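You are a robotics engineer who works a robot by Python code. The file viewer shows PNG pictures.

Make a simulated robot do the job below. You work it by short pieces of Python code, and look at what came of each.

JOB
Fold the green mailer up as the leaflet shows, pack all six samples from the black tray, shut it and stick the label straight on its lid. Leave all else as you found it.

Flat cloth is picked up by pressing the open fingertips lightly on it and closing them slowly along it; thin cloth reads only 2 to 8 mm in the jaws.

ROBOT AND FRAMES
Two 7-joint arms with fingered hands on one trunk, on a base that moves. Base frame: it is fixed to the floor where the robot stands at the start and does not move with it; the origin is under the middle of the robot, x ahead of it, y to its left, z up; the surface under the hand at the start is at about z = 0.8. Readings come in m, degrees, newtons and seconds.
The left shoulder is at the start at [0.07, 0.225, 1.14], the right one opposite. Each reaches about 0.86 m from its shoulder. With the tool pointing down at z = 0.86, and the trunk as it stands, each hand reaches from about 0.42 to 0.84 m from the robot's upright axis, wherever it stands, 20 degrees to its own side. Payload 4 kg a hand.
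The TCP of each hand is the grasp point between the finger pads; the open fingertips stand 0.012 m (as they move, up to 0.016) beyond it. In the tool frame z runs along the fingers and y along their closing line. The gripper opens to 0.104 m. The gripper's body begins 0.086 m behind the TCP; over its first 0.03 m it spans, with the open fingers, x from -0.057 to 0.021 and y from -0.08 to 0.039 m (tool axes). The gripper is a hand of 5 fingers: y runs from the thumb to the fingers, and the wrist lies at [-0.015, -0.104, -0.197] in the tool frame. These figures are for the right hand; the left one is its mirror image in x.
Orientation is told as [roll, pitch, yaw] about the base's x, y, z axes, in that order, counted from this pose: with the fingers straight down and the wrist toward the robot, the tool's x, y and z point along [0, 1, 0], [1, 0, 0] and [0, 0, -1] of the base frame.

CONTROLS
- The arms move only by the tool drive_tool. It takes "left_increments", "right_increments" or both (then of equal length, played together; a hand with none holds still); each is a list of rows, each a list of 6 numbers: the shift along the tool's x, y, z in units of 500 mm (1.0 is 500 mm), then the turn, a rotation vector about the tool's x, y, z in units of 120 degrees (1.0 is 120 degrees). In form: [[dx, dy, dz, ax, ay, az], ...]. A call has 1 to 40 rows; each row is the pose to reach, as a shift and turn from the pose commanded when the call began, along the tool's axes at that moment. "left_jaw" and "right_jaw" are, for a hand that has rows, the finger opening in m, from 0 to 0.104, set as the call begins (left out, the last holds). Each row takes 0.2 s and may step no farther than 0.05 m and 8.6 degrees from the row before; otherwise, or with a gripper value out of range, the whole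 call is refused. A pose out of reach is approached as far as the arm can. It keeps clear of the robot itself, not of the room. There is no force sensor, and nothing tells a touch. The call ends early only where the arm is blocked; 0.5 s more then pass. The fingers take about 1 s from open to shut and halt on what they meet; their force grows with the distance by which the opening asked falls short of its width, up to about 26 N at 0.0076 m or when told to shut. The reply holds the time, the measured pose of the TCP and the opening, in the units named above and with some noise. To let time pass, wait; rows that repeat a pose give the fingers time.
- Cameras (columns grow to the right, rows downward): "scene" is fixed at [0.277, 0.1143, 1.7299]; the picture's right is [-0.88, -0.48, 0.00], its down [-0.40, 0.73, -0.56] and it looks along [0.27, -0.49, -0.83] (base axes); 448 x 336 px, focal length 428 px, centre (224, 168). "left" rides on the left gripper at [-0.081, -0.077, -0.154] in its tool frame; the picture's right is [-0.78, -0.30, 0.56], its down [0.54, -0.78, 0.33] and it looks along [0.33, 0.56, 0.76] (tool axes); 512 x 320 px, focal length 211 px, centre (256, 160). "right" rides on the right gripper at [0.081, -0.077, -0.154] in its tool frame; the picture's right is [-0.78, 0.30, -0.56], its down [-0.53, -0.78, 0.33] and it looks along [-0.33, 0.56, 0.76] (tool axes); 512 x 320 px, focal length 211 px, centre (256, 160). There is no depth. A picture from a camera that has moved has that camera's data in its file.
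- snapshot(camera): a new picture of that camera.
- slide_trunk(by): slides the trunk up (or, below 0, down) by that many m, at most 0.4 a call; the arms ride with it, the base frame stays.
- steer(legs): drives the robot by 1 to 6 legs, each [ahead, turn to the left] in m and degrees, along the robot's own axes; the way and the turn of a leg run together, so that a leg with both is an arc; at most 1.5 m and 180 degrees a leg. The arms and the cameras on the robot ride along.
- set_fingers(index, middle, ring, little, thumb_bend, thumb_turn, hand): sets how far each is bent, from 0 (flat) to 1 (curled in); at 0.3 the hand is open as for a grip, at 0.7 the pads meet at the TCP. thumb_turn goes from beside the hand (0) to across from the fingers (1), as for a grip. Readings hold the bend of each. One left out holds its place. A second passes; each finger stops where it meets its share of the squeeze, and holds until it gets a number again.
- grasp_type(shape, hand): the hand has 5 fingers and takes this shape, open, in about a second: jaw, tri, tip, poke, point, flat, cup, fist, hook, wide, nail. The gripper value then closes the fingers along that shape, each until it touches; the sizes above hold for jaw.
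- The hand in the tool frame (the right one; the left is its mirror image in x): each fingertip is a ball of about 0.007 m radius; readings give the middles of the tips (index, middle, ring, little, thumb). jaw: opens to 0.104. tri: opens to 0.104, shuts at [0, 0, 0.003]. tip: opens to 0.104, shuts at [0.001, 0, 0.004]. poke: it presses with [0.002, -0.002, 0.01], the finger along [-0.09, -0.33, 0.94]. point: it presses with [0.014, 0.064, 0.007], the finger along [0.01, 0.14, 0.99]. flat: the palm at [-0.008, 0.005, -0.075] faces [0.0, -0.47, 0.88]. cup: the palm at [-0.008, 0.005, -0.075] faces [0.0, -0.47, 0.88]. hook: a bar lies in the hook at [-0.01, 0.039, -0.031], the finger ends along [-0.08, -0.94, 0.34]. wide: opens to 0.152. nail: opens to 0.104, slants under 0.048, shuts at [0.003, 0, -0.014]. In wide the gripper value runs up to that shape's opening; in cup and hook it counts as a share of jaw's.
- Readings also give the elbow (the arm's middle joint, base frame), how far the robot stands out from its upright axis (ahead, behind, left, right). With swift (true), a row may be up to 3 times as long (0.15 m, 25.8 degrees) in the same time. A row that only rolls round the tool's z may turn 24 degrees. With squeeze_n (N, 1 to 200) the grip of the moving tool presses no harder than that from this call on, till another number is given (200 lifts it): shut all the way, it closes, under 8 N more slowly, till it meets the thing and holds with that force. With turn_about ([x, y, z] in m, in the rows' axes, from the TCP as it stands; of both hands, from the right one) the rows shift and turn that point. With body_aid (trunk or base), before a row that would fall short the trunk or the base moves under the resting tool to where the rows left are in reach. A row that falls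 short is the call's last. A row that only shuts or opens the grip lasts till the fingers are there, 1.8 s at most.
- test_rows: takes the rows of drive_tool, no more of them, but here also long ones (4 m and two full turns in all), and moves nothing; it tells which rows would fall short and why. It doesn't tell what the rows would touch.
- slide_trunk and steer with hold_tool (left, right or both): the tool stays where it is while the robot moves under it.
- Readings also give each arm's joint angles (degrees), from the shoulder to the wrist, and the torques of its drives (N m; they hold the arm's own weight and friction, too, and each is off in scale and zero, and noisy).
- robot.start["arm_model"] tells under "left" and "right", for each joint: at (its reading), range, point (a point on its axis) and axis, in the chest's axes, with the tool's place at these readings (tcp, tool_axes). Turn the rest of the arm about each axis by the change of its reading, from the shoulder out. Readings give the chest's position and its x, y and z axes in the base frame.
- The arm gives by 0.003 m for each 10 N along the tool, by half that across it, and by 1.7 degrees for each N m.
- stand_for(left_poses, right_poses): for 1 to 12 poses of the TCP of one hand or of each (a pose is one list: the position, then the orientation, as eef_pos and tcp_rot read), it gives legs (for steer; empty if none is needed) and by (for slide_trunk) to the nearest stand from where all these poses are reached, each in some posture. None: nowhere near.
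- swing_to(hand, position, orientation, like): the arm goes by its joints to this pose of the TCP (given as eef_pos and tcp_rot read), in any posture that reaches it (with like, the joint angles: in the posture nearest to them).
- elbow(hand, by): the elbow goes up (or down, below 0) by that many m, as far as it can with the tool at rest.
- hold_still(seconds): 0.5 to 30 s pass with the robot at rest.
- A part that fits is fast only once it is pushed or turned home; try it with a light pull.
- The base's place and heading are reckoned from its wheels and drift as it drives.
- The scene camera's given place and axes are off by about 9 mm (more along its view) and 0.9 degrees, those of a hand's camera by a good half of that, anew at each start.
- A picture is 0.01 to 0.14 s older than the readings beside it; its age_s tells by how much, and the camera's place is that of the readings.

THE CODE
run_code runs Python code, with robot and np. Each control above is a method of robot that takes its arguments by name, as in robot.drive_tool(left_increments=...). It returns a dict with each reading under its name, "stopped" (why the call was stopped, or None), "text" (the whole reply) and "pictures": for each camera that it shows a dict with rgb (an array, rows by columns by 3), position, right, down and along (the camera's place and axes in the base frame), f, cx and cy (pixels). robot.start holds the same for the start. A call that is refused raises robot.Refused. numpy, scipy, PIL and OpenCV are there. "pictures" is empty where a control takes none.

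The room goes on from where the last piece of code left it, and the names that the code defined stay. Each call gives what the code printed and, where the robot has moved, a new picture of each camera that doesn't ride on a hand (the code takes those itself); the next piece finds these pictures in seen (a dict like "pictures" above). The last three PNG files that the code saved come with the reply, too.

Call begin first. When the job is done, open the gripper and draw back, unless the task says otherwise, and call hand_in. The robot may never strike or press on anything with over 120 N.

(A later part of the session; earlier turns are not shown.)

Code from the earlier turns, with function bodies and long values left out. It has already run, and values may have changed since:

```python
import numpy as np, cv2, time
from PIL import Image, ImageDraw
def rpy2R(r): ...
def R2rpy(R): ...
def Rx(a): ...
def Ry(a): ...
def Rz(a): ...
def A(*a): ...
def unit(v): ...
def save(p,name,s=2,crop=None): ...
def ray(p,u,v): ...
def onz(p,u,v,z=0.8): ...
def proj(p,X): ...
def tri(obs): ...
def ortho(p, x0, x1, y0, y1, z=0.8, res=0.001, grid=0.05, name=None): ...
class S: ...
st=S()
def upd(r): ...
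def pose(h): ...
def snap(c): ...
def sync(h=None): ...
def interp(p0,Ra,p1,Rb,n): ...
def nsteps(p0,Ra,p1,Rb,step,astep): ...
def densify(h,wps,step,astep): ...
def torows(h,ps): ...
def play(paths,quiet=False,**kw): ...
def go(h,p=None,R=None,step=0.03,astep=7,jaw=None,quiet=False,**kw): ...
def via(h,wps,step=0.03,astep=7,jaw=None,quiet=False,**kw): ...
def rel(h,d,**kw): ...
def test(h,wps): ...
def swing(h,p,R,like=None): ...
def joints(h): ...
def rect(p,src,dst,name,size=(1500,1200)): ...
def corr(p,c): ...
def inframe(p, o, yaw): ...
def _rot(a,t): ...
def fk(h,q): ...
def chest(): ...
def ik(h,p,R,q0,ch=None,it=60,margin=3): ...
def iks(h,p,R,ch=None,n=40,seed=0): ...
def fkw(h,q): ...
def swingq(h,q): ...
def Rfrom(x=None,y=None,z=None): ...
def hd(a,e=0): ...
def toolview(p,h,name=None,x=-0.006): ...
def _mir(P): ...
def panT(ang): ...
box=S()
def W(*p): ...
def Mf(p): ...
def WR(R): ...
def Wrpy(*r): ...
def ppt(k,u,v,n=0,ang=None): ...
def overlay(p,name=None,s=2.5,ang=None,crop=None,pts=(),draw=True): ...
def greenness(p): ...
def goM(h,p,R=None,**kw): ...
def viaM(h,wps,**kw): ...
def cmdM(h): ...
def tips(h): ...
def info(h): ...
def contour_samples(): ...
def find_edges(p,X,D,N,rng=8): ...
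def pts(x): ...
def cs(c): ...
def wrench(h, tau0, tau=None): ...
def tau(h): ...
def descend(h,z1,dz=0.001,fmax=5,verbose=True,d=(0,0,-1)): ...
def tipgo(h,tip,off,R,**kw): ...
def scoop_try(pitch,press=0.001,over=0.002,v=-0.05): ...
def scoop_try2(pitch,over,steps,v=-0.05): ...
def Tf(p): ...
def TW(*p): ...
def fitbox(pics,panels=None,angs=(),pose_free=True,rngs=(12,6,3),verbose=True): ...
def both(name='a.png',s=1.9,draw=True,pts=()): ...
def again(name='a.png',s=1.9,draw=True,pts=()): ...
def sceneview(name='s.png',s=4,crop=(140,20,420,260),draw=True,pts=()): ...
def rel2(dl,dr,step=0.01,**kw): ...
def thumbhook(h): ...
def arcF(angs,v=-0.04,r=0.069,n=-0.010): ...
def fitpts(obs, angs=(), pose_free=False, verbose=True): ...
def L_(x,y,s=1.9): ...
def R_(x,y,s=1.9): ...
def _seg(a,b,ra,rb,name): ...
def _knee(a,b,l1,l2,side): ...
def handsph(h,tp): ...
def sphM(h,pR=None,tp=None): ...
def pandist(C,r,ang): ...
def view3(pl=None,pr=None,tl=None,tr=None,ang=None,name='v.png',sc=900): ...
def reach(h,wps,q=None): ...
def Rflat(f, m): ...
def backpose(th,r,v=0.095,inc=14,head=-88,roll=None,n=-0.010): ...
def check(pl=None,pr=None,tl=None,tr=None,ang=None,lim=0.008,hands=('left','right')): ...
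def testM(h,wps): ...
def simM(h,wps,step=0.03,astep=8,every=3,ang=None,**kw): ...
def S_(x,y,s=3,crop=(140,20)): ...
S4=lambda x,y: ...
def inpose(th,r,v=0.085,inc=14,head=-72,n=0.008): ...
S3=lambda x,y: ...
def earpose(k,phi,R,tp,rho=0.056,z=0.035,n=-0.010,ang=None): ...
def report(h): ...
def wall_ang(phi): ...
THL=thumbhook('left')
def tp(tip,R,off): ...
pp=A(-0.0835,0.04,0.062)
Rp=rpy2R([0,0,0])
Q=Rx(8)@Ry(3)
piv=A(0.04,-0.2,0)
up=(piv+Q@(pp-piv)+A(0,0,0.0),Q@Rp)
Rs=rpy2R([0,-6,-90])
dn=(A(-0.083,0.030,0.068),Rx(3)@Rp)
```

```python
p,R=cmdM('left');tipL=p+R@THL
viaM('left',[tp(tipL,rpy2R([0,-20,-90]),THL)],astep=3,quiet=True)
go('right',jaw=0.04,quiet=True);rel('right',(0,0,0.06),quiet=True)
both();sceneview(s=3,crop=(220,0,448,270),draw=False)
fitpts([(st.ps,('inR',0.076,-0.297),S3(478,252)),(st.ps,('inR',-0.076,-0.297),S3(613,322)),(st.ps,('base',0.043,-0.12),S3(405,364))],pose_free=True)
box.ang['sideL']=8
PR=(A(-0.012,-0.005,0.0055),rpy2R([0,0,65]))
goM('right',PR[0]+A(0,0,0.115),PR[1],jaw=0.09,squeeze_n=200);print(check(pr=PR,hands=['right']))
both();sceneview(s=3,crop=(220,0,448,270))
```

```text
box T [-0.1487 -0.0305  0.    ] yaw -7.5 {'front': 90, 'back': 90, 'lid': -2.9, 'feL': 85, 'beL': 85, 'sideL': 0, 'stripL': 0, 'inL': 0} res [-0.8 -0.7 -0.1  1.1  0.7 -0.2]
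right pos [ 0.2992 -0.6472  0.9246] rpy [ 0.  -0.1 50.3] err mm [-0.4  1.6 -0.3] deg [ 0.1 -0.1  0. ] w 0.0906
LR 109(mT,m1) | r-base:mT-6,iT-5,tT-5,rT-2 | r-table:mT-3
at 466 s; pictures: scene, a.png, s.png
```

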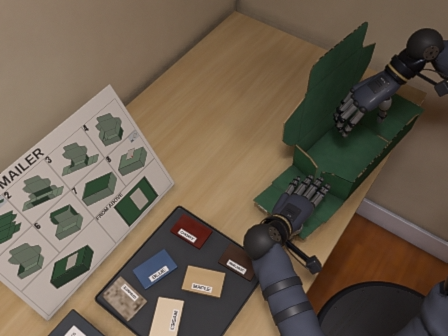

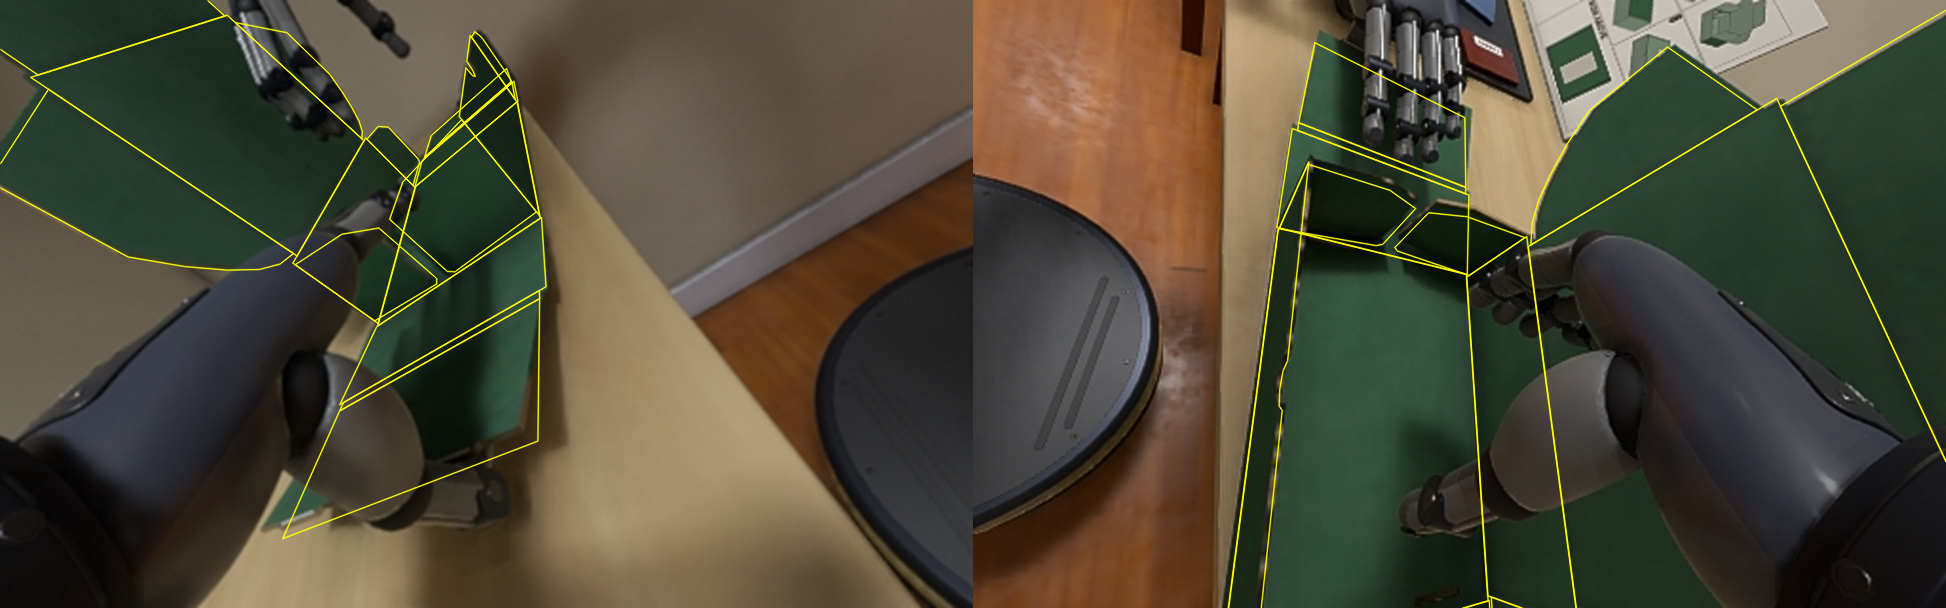

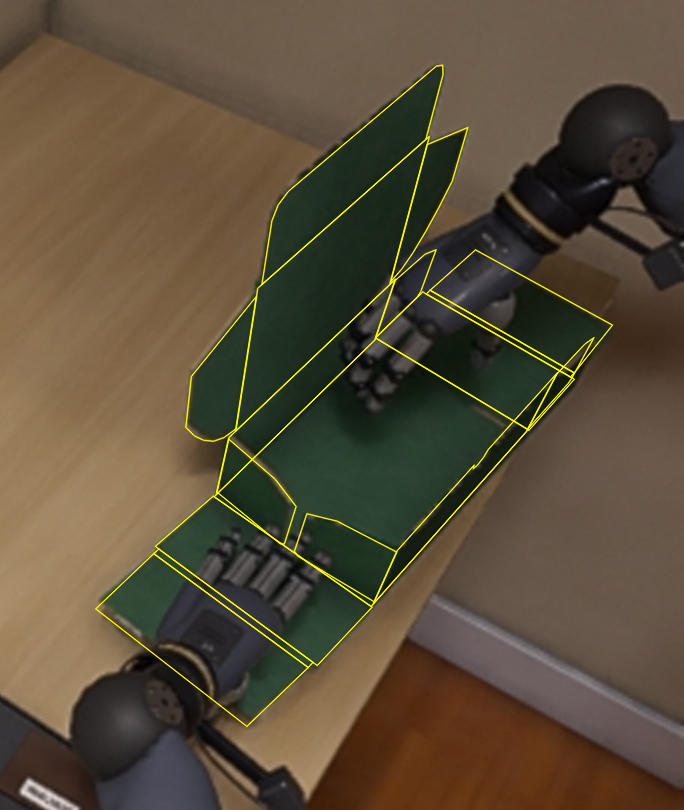

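```python
goM('right',PR[0]+A(0,0,0.012),step=0.015,quiet=True);goM('right',PR[0],step=0.002);info('right')
both();fitbox([st.pl,st.pr,cs('scene')],['base','sideR','inR','wingL','wingR','tuck','lid'],angs=['lid'])
p,R=cmdM('left');tipL=p+R@THL;print(tipL)
def polar(th,r,u,sg=1): return A(u,sg*(0.127+r*np.cos(np.radians(th))),r*np.sin(np.radians(th)))
Rs=rpy2R([0,-20,-85])
SW=[(th,np.interp(th,[10,45,100],[0.152,0.138,0.135]),np.interp(th,[10,45],[tipL[0],-0.025])) for th in range(15,101,5)]
wps=[tp(polar(*s),Rs,THL) for s in SW]
for s,w in list(zip(SW,wps))[::3]+[(SW[-1],wps[-1])]:
    th=s[0]+4;print(s[0],check(w,ang=dict(box.ang,sideL=min(90,th-0.1*th),stripL=0.13*th,inL=0.13*th),hands=['left']))
print(testM('left',wps));again()
```

```text
right pos [ 0.2999 -0.6484  0.8142] rpy [-0.2 -0.8 50.3] err mm [0.3 0.4 4.3] deg [ 0.5 -0.7  0. ] w 0.0891
right q [ 12.  34. -28. 108.  58. -70. -37.] elbowM [-0.3143 -0.2513  0.1632] tcpM [-0.0118 -0.0045  0.0098]
box T [-0.1502 -0.0278  0.    ] yaw -7.76 {'front': 90, 'back': 90, 'lid': -3.8, 'feL': 85, 'beL': 85, 'sideL': 8, 'stripL': 0, 'inL': 0} [37, 2, 95] med 0.38
[-0.0464  0.2821  0.022 ]
15 LR 104(mT,i1) | l-inL:tT+1,t1+2,t2+5,t0+5
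30 LR 90(mT,i1) | l-inL:tT+1,t0+1,t1+2,t2+6
45 LR 77(mT,palm) | l-inL:tT+0,t0+2,t1+5,t2+6
60 LR 72(mT,palm) | l-inL:tT+0,t2+6
75 LR 66(mT,palm) | l-inL:tT-1,t2+6
90 LR 45(mT,wrist) | l-inL:tT-1,t2+5
100 LR 23(mT,wrist) | l-inL:tT-7,t2-4
every row is in reach
at 470 s; pictures: scene, a.png
```

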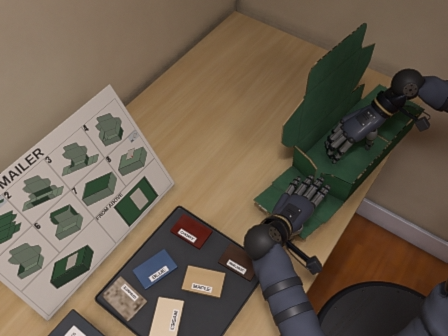

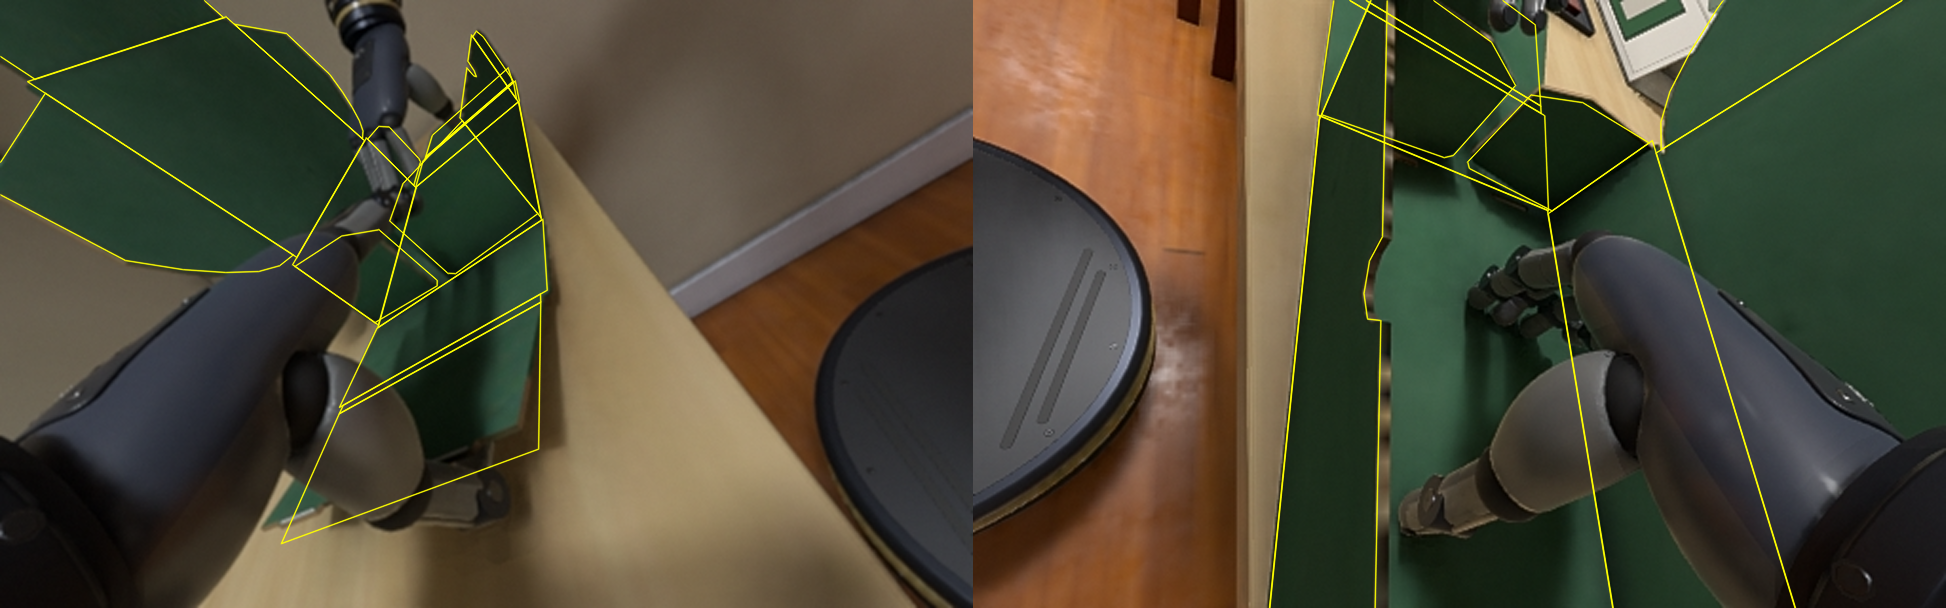

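```python
SW=[(th,np.interp(th,[10,45,100],[0.155,0.143,0.137]),np.interp(th,[10,45],[tipL[0],-0.025])) for th in range(15,101,5)]
wps=[tp(polar(*s),Rs,THL) for s in SW]
viaM('left',wps[:8],step=0.012);box.ang.update(sideL=48,stripL=7,inL=7);both('b.png')
viaM('left',wps[8:-1],step=0.012);box.ang.update(sideL=88,stripL=15,inL=15);both();print(st.r['left_fingertips'][4]);info('left')
```

```text
left pos [ 0.3394 -0.4589  0.9083] rpy [ -0.1 -20.1 -99.6] err mm [ 0.6 -1.7 -1.1] deg [-0.1  0.1  0.3] w 0.1105
left pos [ 0.3135 -0.5582  0.9356] rpy [  0.  -20.  -99.7] err mm [ 1.5 -1.  -1.7] deg [0.  0.  0.3] w 0.1113
[-0.0009, -0.0307, -0.0144]
left q [ 21.  16. -34. 113.  61. -73. -34.] elbowM [-0.2145  0.442   0.144 ] tcpM [-0.0202  0.0836  0.1312]
at 478 s; pictures: scene, b.png, a.png
```

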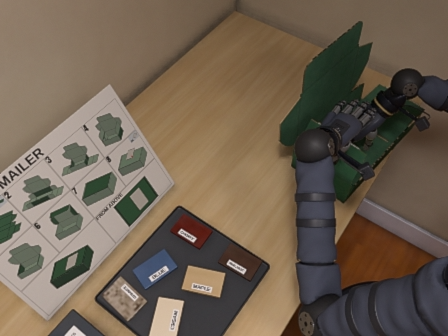

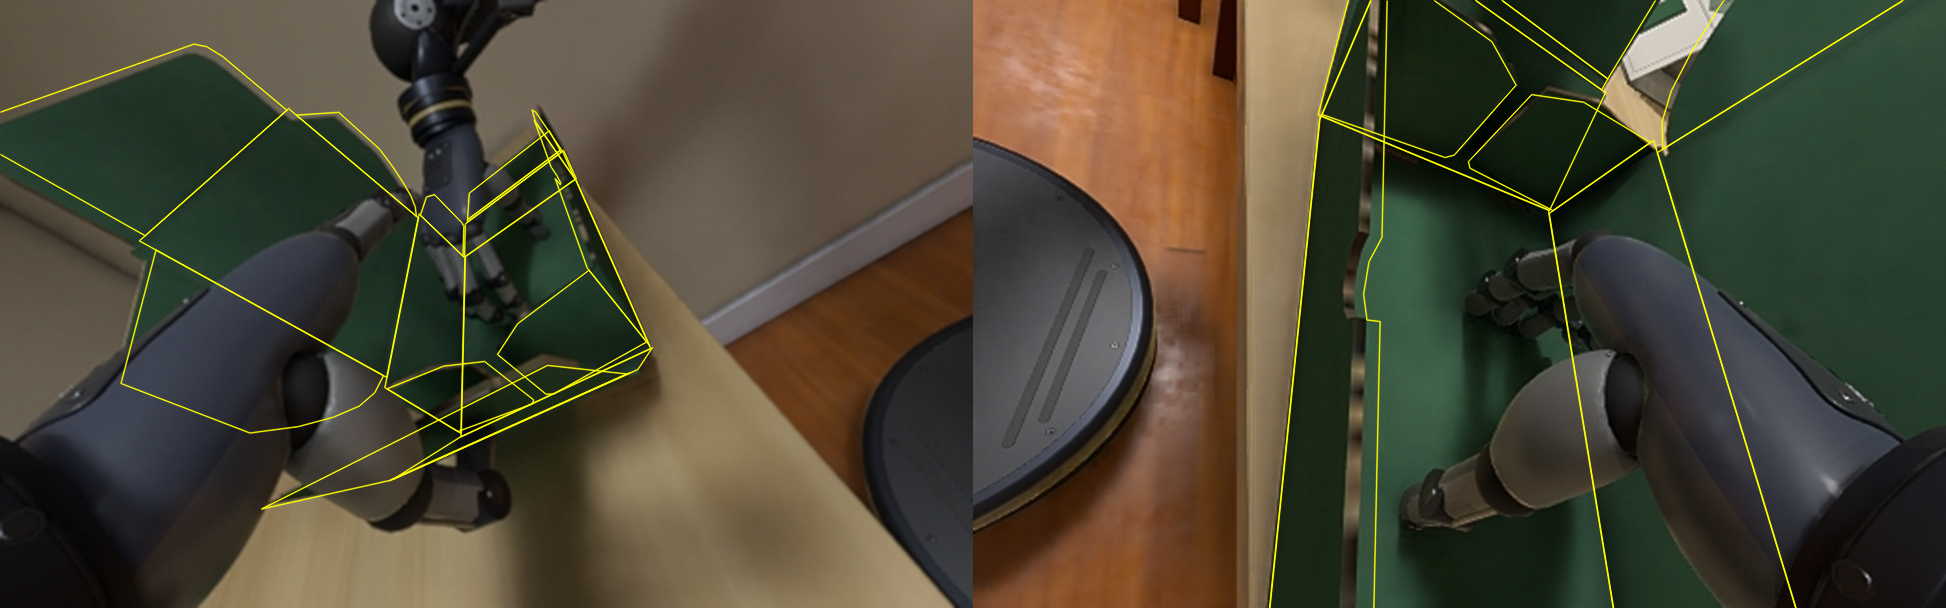

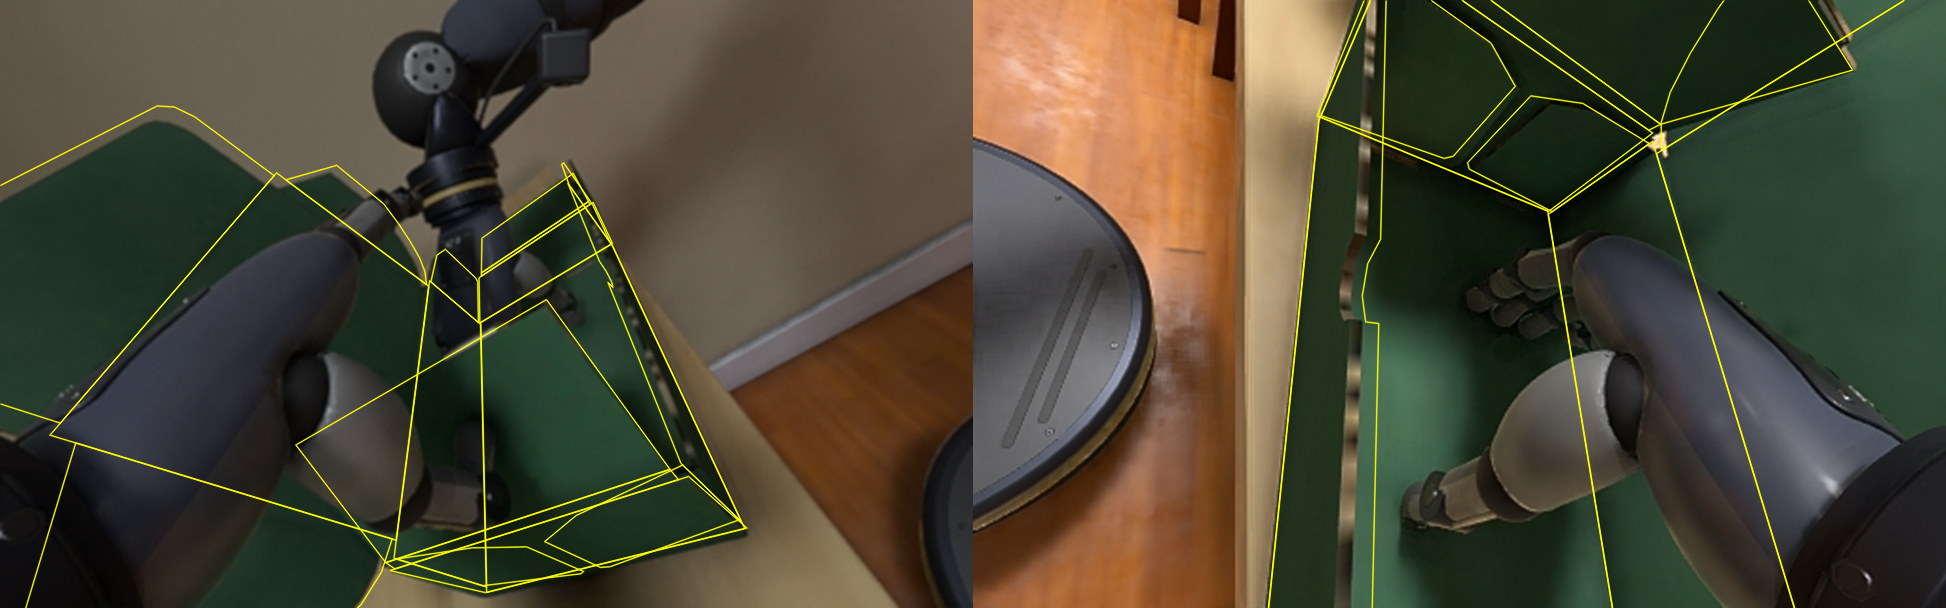

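```python
viaM('left',[tp(polar(th,0.145,-0.025),Rs,THL) for th in (85,70,55,45)]+[tp(polar(42,0.20,-0.025),Rs,THL)],step=0.02)
rel('right',(0,0,0.03),quiet=True)
PR=(A(-0.012,-0.055,0.0055),rpy2R([0,0,65]))
goM('right',PR[0]+A(0,0,0.03),PR[1],quiet=True);upd(robot.elbow(hand='right',by=-0.025));goM('right',PR[0]+A(0,0,0.008),quiet=True);goM('right',PR[0],step=0.002);info('right')
goM('left',A(-0.03,0.31,0.13),rpy2R([0,-30,-90]))
upd(robot.grasp_type(shape='jaw',hand='left'));upd(robot.hold_still(seconds=1))
box.ang.update(sideL=56,stripL=6,inL=6,front=87,back=87)
both();fitbox([st.pl,st.pr,cs('scene')],['base','sideR','inR','wingL','wingR','tuck','lid'],angs=['lid']);again()
```

```text
left pos [ 0.3545 -0.4036  0.9327] rpy [  0.1 -20.  -99.6] err mm [ 1.  -1.5 -1.4] deg [-0.  -0.1  0.4] w 0.1098
right pos [ 0.2868 -0.694   0.8136] rpy [-0.1 -0.8 50.5] err mm [1.2 0.2 3.7] deg [ 0.6 -0.6  0.5] w 0.0871
right q [  6.  30. -14. 107.  59. -77. -48.] elbowM [-0.3391 -0.2387  0.1477] tcpM [-0.0109 -0.0544  0.0092]
left pos [ 0.3635 -0.3374  0.931 ] rpy [  -0.2  -30.3 -104.8] err mm [ 1.  -0.4 -3.4] deg [-0.2  0.2  0.1] w 0.1098
box T [-0.15   -0.0278  0.    ] yaw -7.77 {'front': 87, 'back': 87, 'lid': -2.5, 'feL': 85, 'beL': 85, 'sideL': 56, 'stripL': 6, 'inL': 6} [18, 1, 97] med 0.37
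at 489 s; pictures: scene, a.png
```

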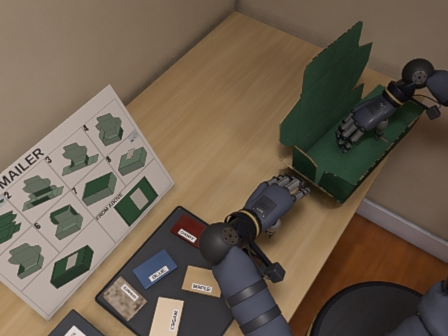

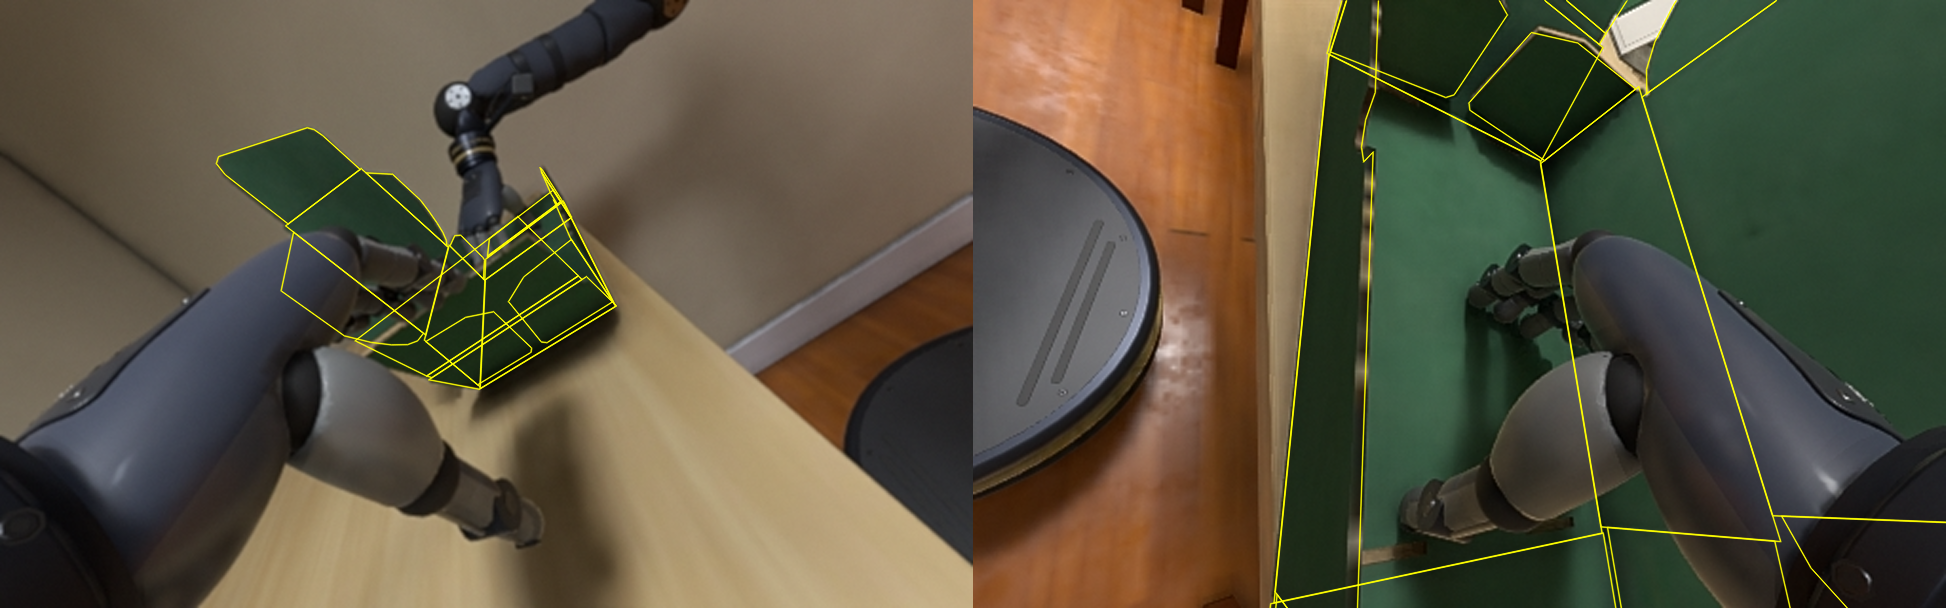

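```python
lib14=r'''
def jawtips(h,w):
    a=w/2+0.007;t=np.array([[0.006,a,0.004],[-0.011,a,0.004],[-0.0275,a+0.001,0],[-0.043,a+0.001,-0.015],[0,-a-0.001,0.003]])
    return t*[1 if h=='right' else -1,1,1]
def straddle(F,T,u,sg=1):
    # F,T: (|v|,z) of the fingertips and the thumb tip; returns pose and opening
    F=A(u,sg*F[0],F[1]);T=A(u,sg*T[0],T[1]);y=unit(F-T);z=np.cross(A(1,0,0),y)*sg
    R=Rfrom(y=y,z=z);return ((F+T)/2-0.0035*R[:,2],R),min(0.104,max(0,np.linalg.norm(F-T)-0.015))
def fing(psi,rho,top=(0.1235,0.083),n=0.0085):
    s,c=np.sin(np.radians(psi)),np.cos(np.radians(psi));return A(top[0]-rho*s+n*c,top[1]+rho*c+n*s)
def thumb_from(F,D,al): return F+D*A(np.cos(np.radians(al)),-np.sin(np.radians(al)))
ROLL=[]
for F,al,an in ((A(0.235,0.118),52,(56,12)),(A(0.195,0.128),54,(63,16)),(A(0.155,0.142),55,(78,24))):
    ROLL.append((F,thumb_from(F,0.099,al),an))
F=fing(25,0.06);ROLL.append((F,thumb_from(F,0.099,54),(88,27)))
F=fing(48,0.06);ROLL.append((F,thumb_from(F,0.099,51),(90,48)))
for psi,rho,zt in ((70,0.058,0.045),(90,0.056,0.045),(112,0.055,0.045),(135,0.054,0.042),(158,0.052,0.038),(172,0.05,0.035)):
    ROLL.append((fing(psi,rho),A(0.1365,zt),(90,psi)))
'''
open('lib14.py','w').write(lib14); exec(lib14)
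RW=[straddle(F,T,-0.013) for F,T,an in ROLL]
for (ps_,w),(F,T,an) in zip(RW,ROLL):
    print(an,round(w,3),np.round(R2rpy(ps_[1])),check(ps_,tl=jawtips('left',w),ang=dict(box.ang,sideL=an[0],stripL=an[1]/2,inL=an[1]/2,feL=90,beL=90),hands=['left']))
print(testM('left',[r[0] for r in RW]))
for q,e,el in reach('left',[r[0] for r in RW])[::2]: print(np.round(q),el)
```

```text
(56, 12) 0.084 [  0. -52. -90.] LR 229(mT,m1)
(63, 16) 0.084 [  0. -54. -90.] LR 195(mT,m1)
(78, 24) 0.084 [ -0. -55. -90.] LR 165(mT,i1)
(88, 27) 0.084 [  0. -54. -90.] LR 118(mT,i1) | l-inL:iT-7,mT-7,rT-6,m2-4
(90, 48) 0.084 [  0. -51. -90.] LR 94(mT,i1) | l-inL:iT-7,mT-7,rT-3,i2-2
(90, 70) 0.077 [  0. -46. -90.] LR 76(mT,i1) | l-feL:tT+3 | l-sideL:tT+0,t2+6 | l-inL:iT-7,mT-7,rT-3,i2-3
(90, 90) 0.068 [  0. -34. -90.] LR 68(rT,m1) | l-feL:tT+3 | l-sideL:tT+0,t2+6 | l-inL:iT-7,mT-7,rT-3,i2-3
(90, 112) 0.057 [  0. -21. -90.] LR 59(rT,m1) | l-feL:tT+3 | l-sideL:tT+0,t2+6 | l-inL:iT-7,mT-7,rT-3,i2-3
(90, 135) 0.043 [  0.  -9. -90.] LR 59(m1,m1) | l-feL:tT+3,t2+8 | l-sideL:tT+0,t2+5 | l-inL:iT-6,mT-6,rT-3,i2-3
(90, 158) 0.025 [  0.   0. -90.] LR 60(m1,m1) | l-feL:tT+3,t2+7 | l-sideL:tT+0,t2+4 | l-inL:iT-6,mT-6,rT-3,i2-3
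(90, 172) 0.013 [  0.   1. -90.] LR 68(m1,m1) | l-feL:tT+3,t2+6 | l-sideL:tT+0,t2+3 | l-inL:iT-6,mT-6,rT-4,i2-4
every row is in reach
[  4.  26.  -4.  88. 115. -84. -90.] [-0.3851  0.5211  0.1381]
[  5.  19. -10.  93. 110. -76. -85.] [-0.3847  0.482   0.1237]
[  8.  14. -17.  94. 101. -69. -82.] [-0.3766  0.4509  0.1178]
[ 13.  17. -27.  99.  83. -65. -66.] [-0.3482  0.46    0.1278]
[ 23.  18. -40. 103.  60. -74. -42.] [-0.2964  0.4507  0.1483]
[ 27.  18. -44. 102.  54. -79. -37.] [-0.2818  0.4452  0.1555]
at 492 s; pictures: scene
```

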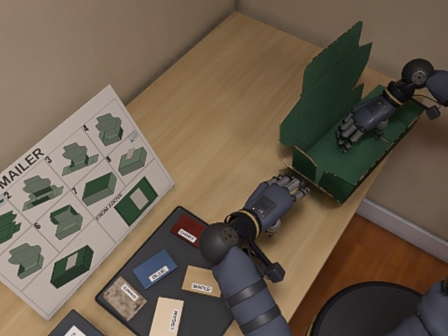

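```python
lib14b=r'''
def fing(psi,rho,n=-0.0085):
    X=ppt('inL',0,0.217+rho,n,dict(sideL=90,stripL=psi/2,inL=psi/2));return A(X[1],X[2]-0.0015)
ROLL=[]
for F,al,an in ((A(0.225,0.118),52,(56,12)),(A(0.185,0.128),54,(66,16)),(A(0.15,0.140),55,(80,22))):
    ROLL.append((F,thumb_from(F,0.103,al),an))
F=fing(28,0.056);ROLL.append((F,thumb_from(F,0.103,54),(88,28)))
F=fing(48,0.056);ROLL.append((F,thumb_from(F,0.103,53),(90,48)))
for psi,rho,zt in ((70,0.055,0.046),(90,0.054,0.046),(112,0.053,0.045),(135,0.052,0.042),(158,0.05,0.038),(172,0.048,0.035)):
    ROLL.append((fing(psi,rho),A(0.1355,zt),(90,psi)))
def rollstep(h,i,RW):
    sfx='L' if h=='left' else 'R'
    ps_,w=RW[i];ok=viaM(h,[ps_],step=0.008,astep=3,jaw=w,quiet=True);an=ROLL[i][2]
    box.ang.update({'side'+sfx:an[0],'strip'+sfx:an[1]/2,'in'+sfx:an[1]/2})
    t=Mf(tips(h));print(i,an,'w',round(w,3),st.r[h+'_gripper_width'],'F',t[1],'T',t[4],'err',np.round((pose(h)[0]-st.cmd[h][0])*1000,1));return ok
'''
open('lib14b.py','w').write(lib14b); exec(lib14b)
RW=[straddle(F,T,-0.013) for F,T,an in ROLL]
print([round(w,3) for p,w in RW])
goM('left',RW[0][0][0]+A(0,0.02,0.02),RW[0][0][1],jaw=RW[0][1],quiet=True)
for i in range(0,5): rollstep('left',i,RW)
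both('b.png')
for i in range(5,7): rollstep('left',i,RW)
both()
```

```text
[np.float64(0.088), np.float64(0.088), np.float64(0.088), np.float64(0.088), np.float64(0.088), np.float64(0.077), np.float64(0.068), np.float64(0.057), np.float64(0.044), np.float64(0.027), np.float64(0.016)]
0 (56, 12) w 0.088 0.088 F [0.0008 0.223  0.1158] T [-0.0106  0.2868  0.0352] err [ 1.9 -2.4 -1.6]
1 (66, 16) w 0.088 0.0878 F [-0.0008  0.1858  0.125 ] T [-0.0125  0.247   0.0425] err [ 1.   0.9 -2.2]
2 (80, 22) w 0.088 0.0888 F [-0.0007  0.1487  0.1374] T [-0.0118  0.2081  0.0535] err [ 0.8 -1.4 -2. ]
3 (88, 28) w 0.088 0.0884 F [0.0001 0.1074 0.1402] T [-0.0117  0.1672  0.0583] err [ 1.4 -0.3  0.1]
4 (90, 48) w 0.088 0.0907 F [-0.0003  0.0859  0.1319] T [-0.0121  0.149   0.0485] err [ 0.6 -1.6 -0.8]
5 (90, 70) w 0.077 0.0726 F [-0.0002  0.0737  0.115 ] T [-0.0114  0.1347  0.0489] err [ 1.9  0.8 -0.1]
6 (90, 90) w 0.068 0.0638 F [-0.001   0.0684  0.0943] T [-0.0126  0.1349  0.047 ] err [ 1.2  0.6 -1. ]
at 505 s; pictures: scene, b.png, a.png
```

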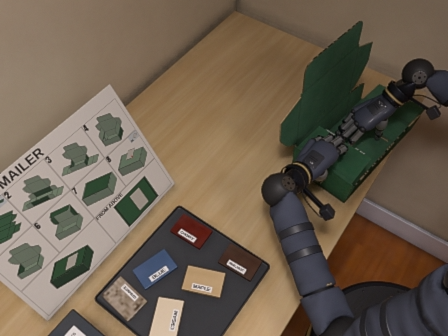

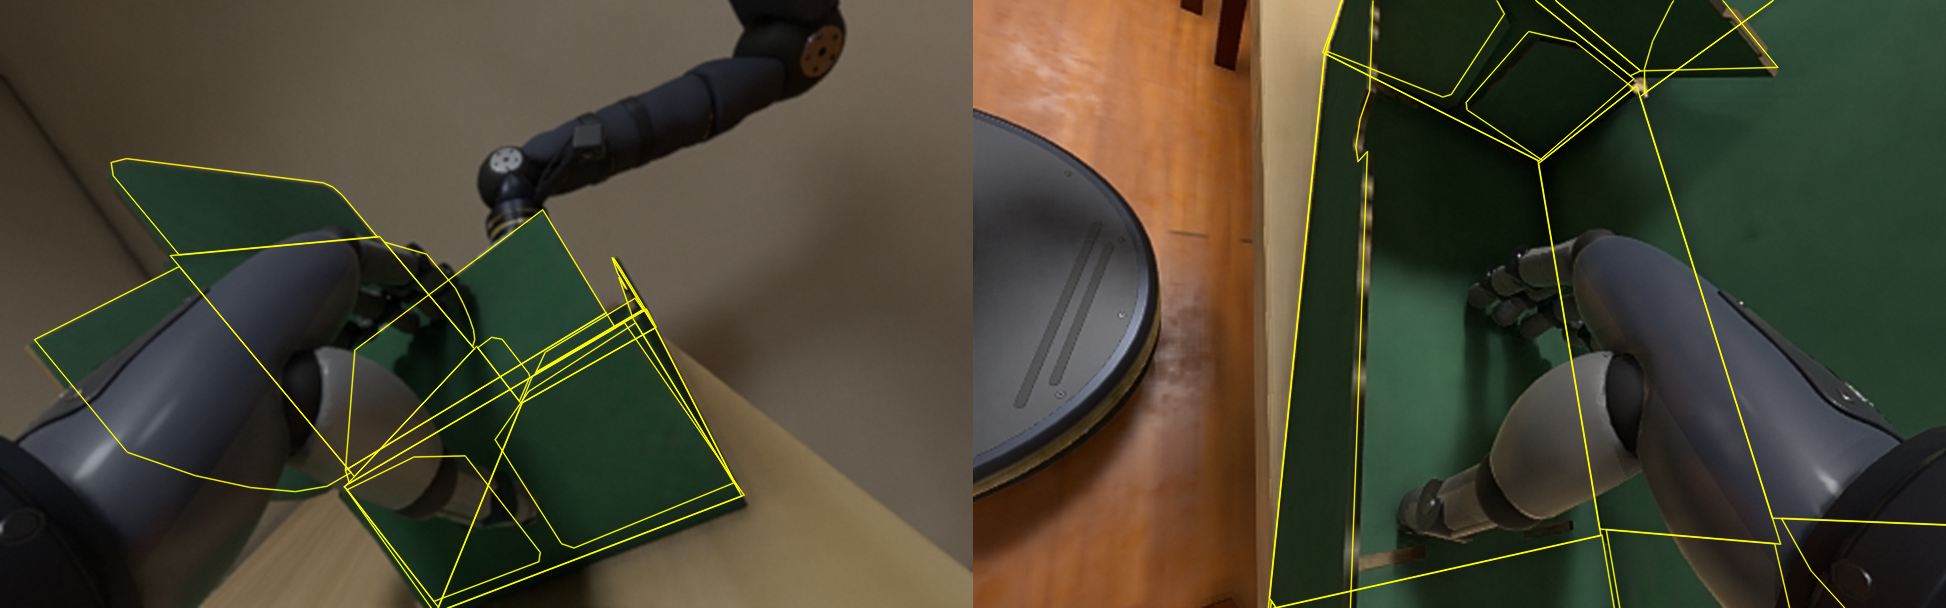

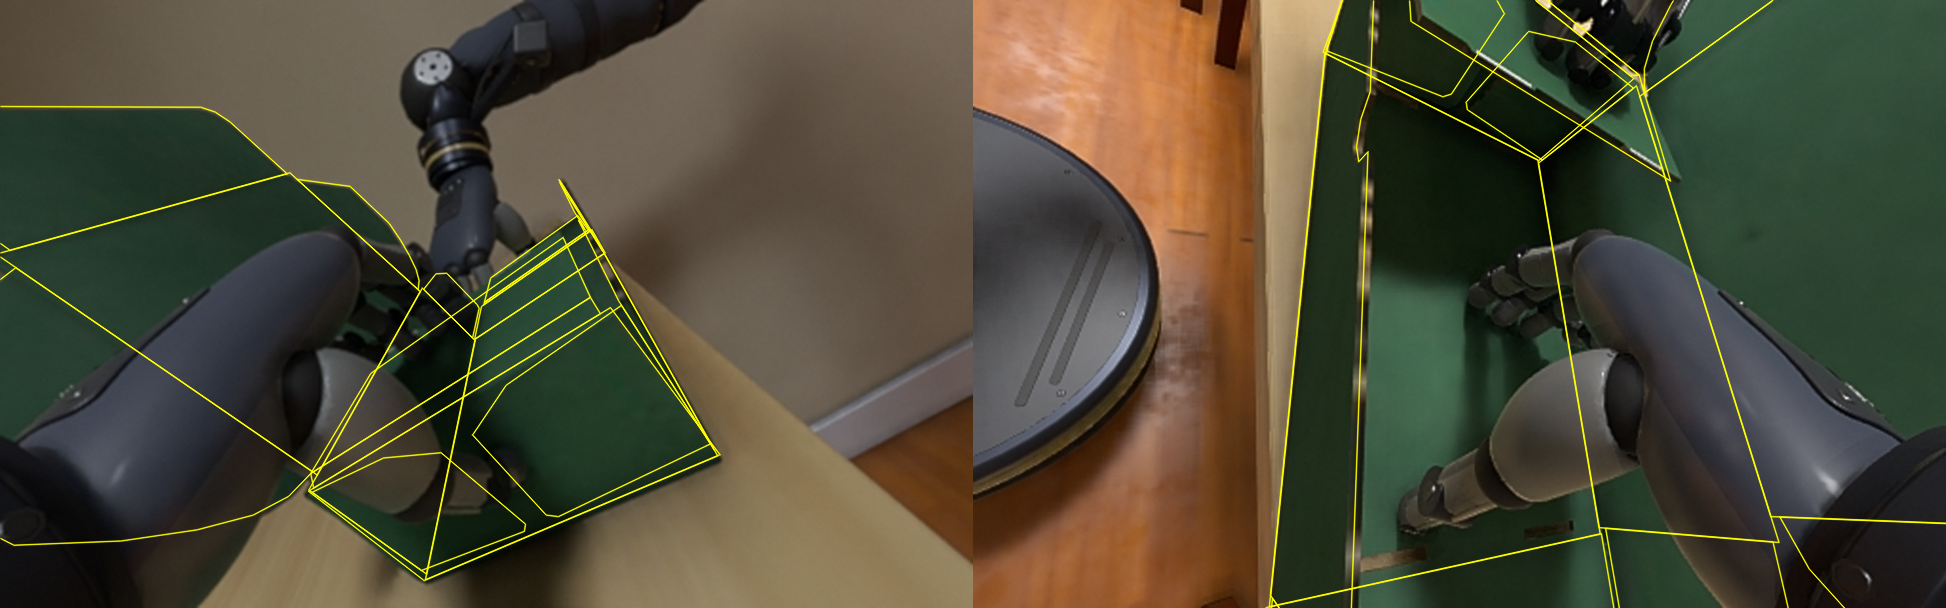

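```python
rollstep('left',7,RW);rollstep('left',8,RW)
both('b.png')
rollstep('left',9,RW)
both()
```

```text
7 (90, 112) w 0.057 0.0556 F [-0.0009  0.0692  0.0741] T [-0.0131  0.1348  0.047 ] err [0.9 0.4 0.9]
8 (90, 135) w 0.044 0.0441 F [0.0002 0.0752 0.0561] T [-0.0107  0.1331  0.0454] err [ 1.5 -1.7  2.9]
9 (90, 158) w 0.027 0.0369 F [-0.002   0.0867  0.0414] T [-0.0134  0.1362  0.04  ] err [ 0.2 -0.8  0.7]
at 509 s; pictures: scene, b.png, a.png
```

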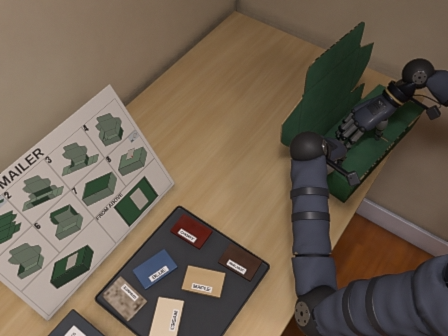

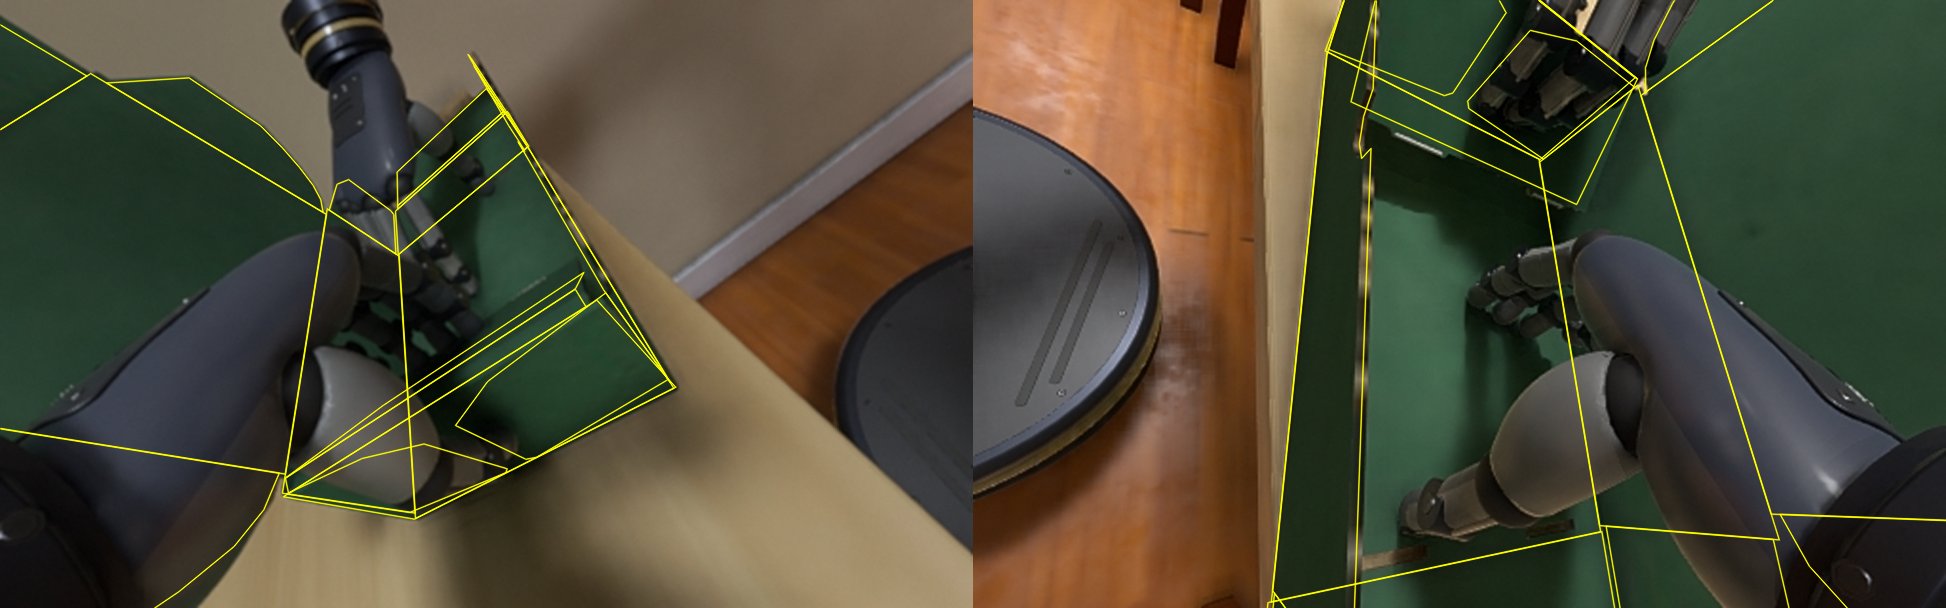

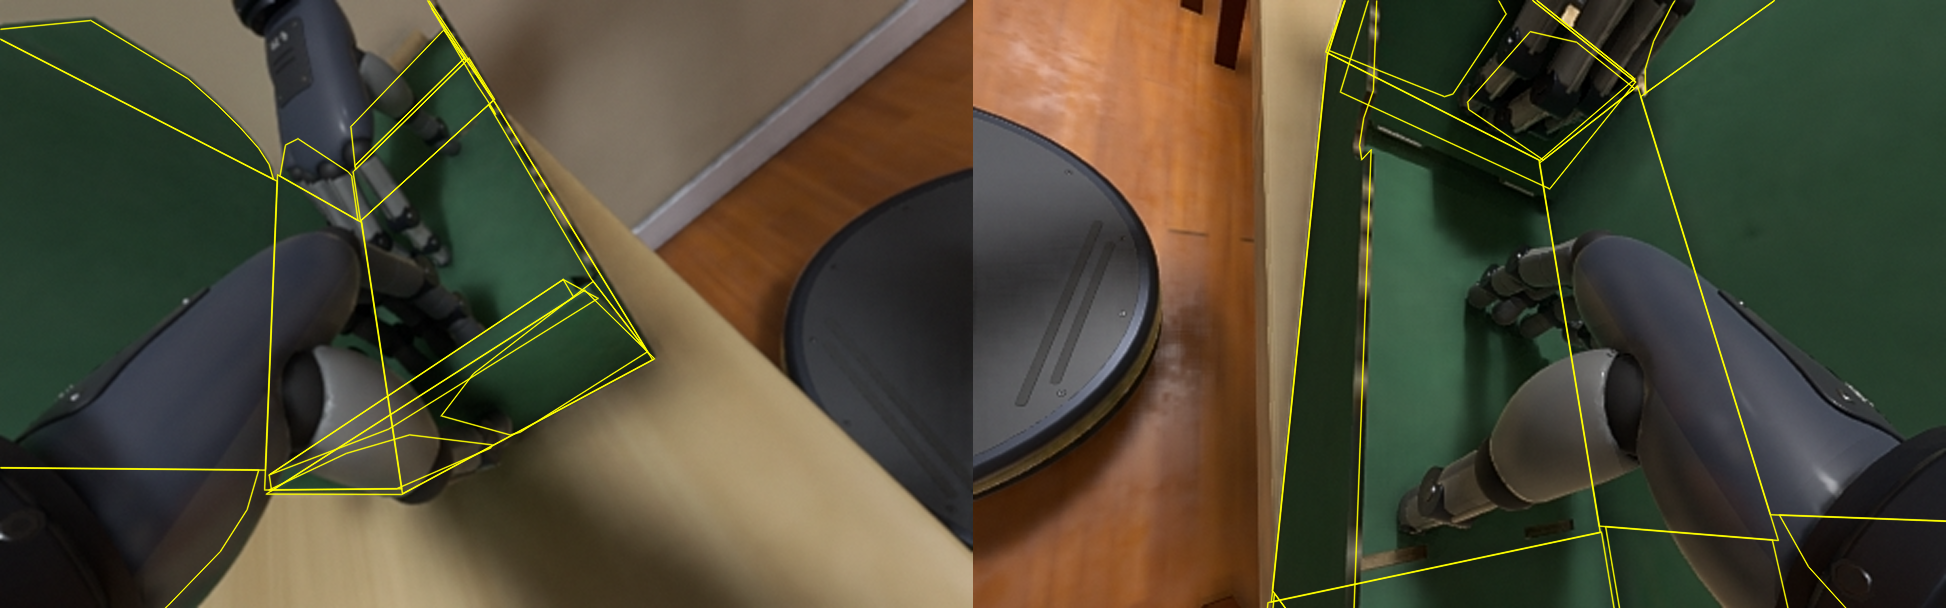

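```python
upd(robot.hold_still(seconds=1));print(st.r['left_gripper_width'],Mf(tips('left')),st.r['left_bend'])
both()
def enh(p,g=1.8): 
    q=dict(p);q['rgb']=(255*(np.asarray(p['rgb'])/255.)**(1/g)).astype(np.uint8);return q
a=overlay(enh(st.pr),s=5,crop=(180,0,380,140),draw=False);b=overlay(enh(st.pl),s=5,crop=(180,130,370,270),draw=False)
Image.fromarray(np.hstack([a,b])).save('a.png')
```

```text
0.0266 [[-0.0185  0.0944  0.0398]
 [-0.0015  0.0919  0.0407]
 [ 0.0143  0.0942  0.0432]
 [ 0.0303  0.097   0.0547]
 [-0.013   0.1351  0.0381]] [0.6, 0.59, 0.61, 0.63, 0.61, 1.0]
at 511 s; pictures: scene, a.png
```

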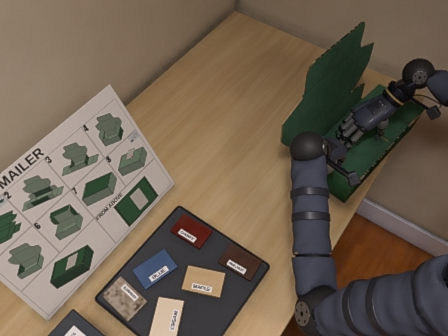

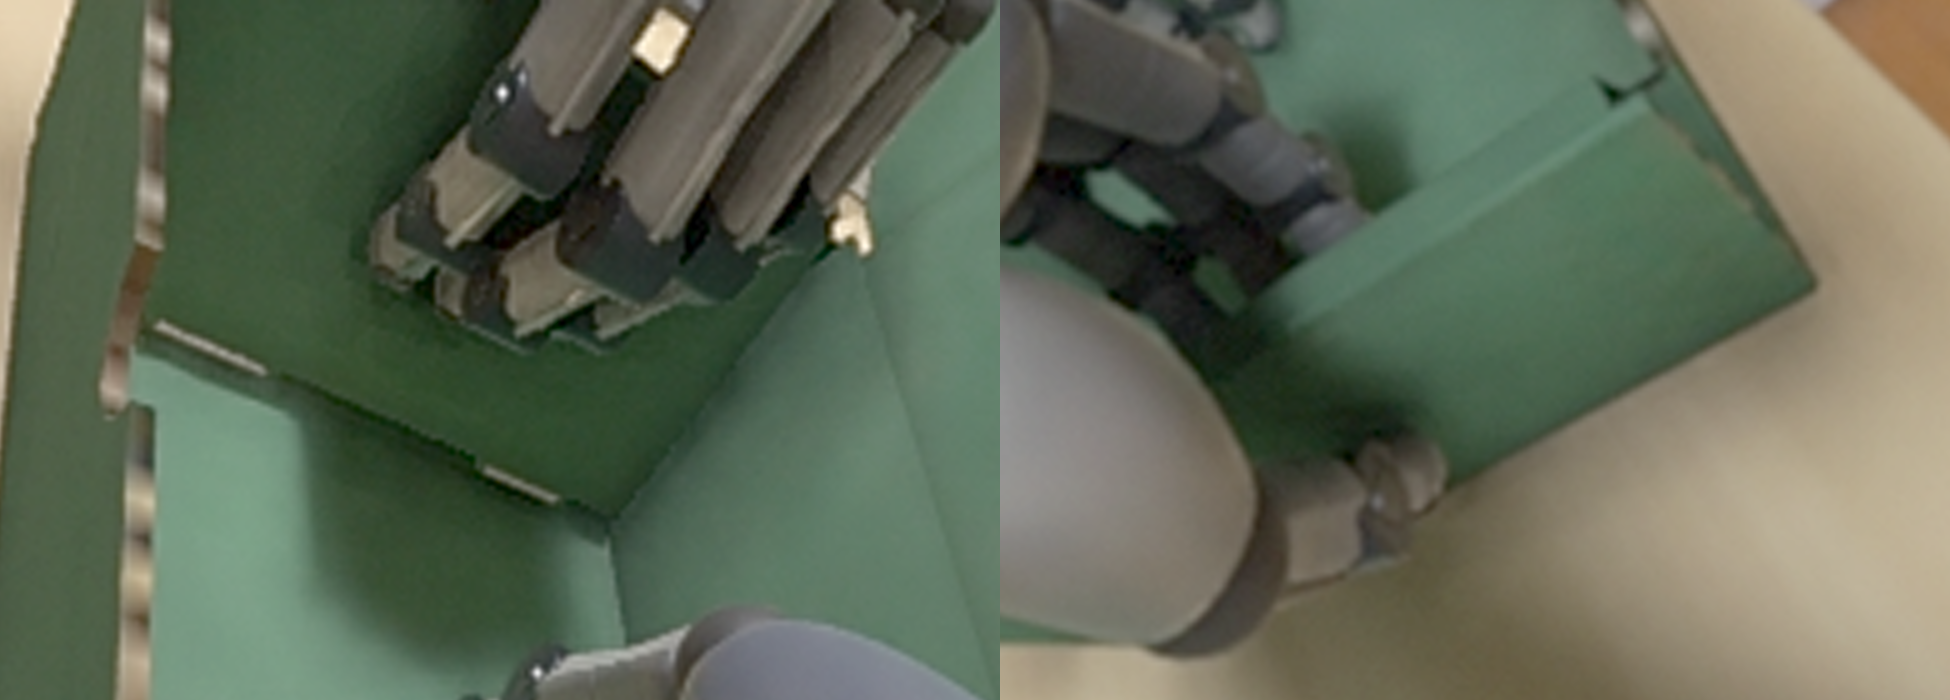

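```python
rollstep('left',10,RW);upd(robot.hold_still(seconds=1));print(st.r['left_gripper_width'],Mf(tips('left'))[[1,4]])
a=overlay(enh(cs('right')),s=5,crop=(180,0,380,140),draw=False)
ps_,w=straddle(A(0.111,0.033),A(0.1355,0.033),-0.013)
viaM('left',[ps_],jaw=0.004,step=0.002);upd(robot.hold_still(seconds=1.5));print(st.r['left_gripper_width'],Mf(tips('left'))[[1,4]])
b=overlay(enh(cs('right')),s=5,crop=(180,0,380,140),draw=False)
Image.fromarray(np.hstack([a,b])).save('a.png')
```

```text
10 (90, 172) w 0.016 0.0221 F [-0.0019  0.1002  0.0372] T [-0.0132  0.1324  0.0375] err [-0.6 -1.1  1. ]
0.0207 [[-0.0029  0.1009  0.0363]
 [-0.0122  0.1344  0.0379]]
left pos [ 0.33   -0.5256  0.8445] rpy [  -0.1   -0.8 -105.1] err mm [-0.9 -3.8  3.6] deg [-0.7  0.3 -0.1] w 0.0197
0.0193 [[-0.0019  0.1016  0.0371]
 [-0.0132  0.132   0.0382]]
at 515 s; pictures: scene, a.png
```

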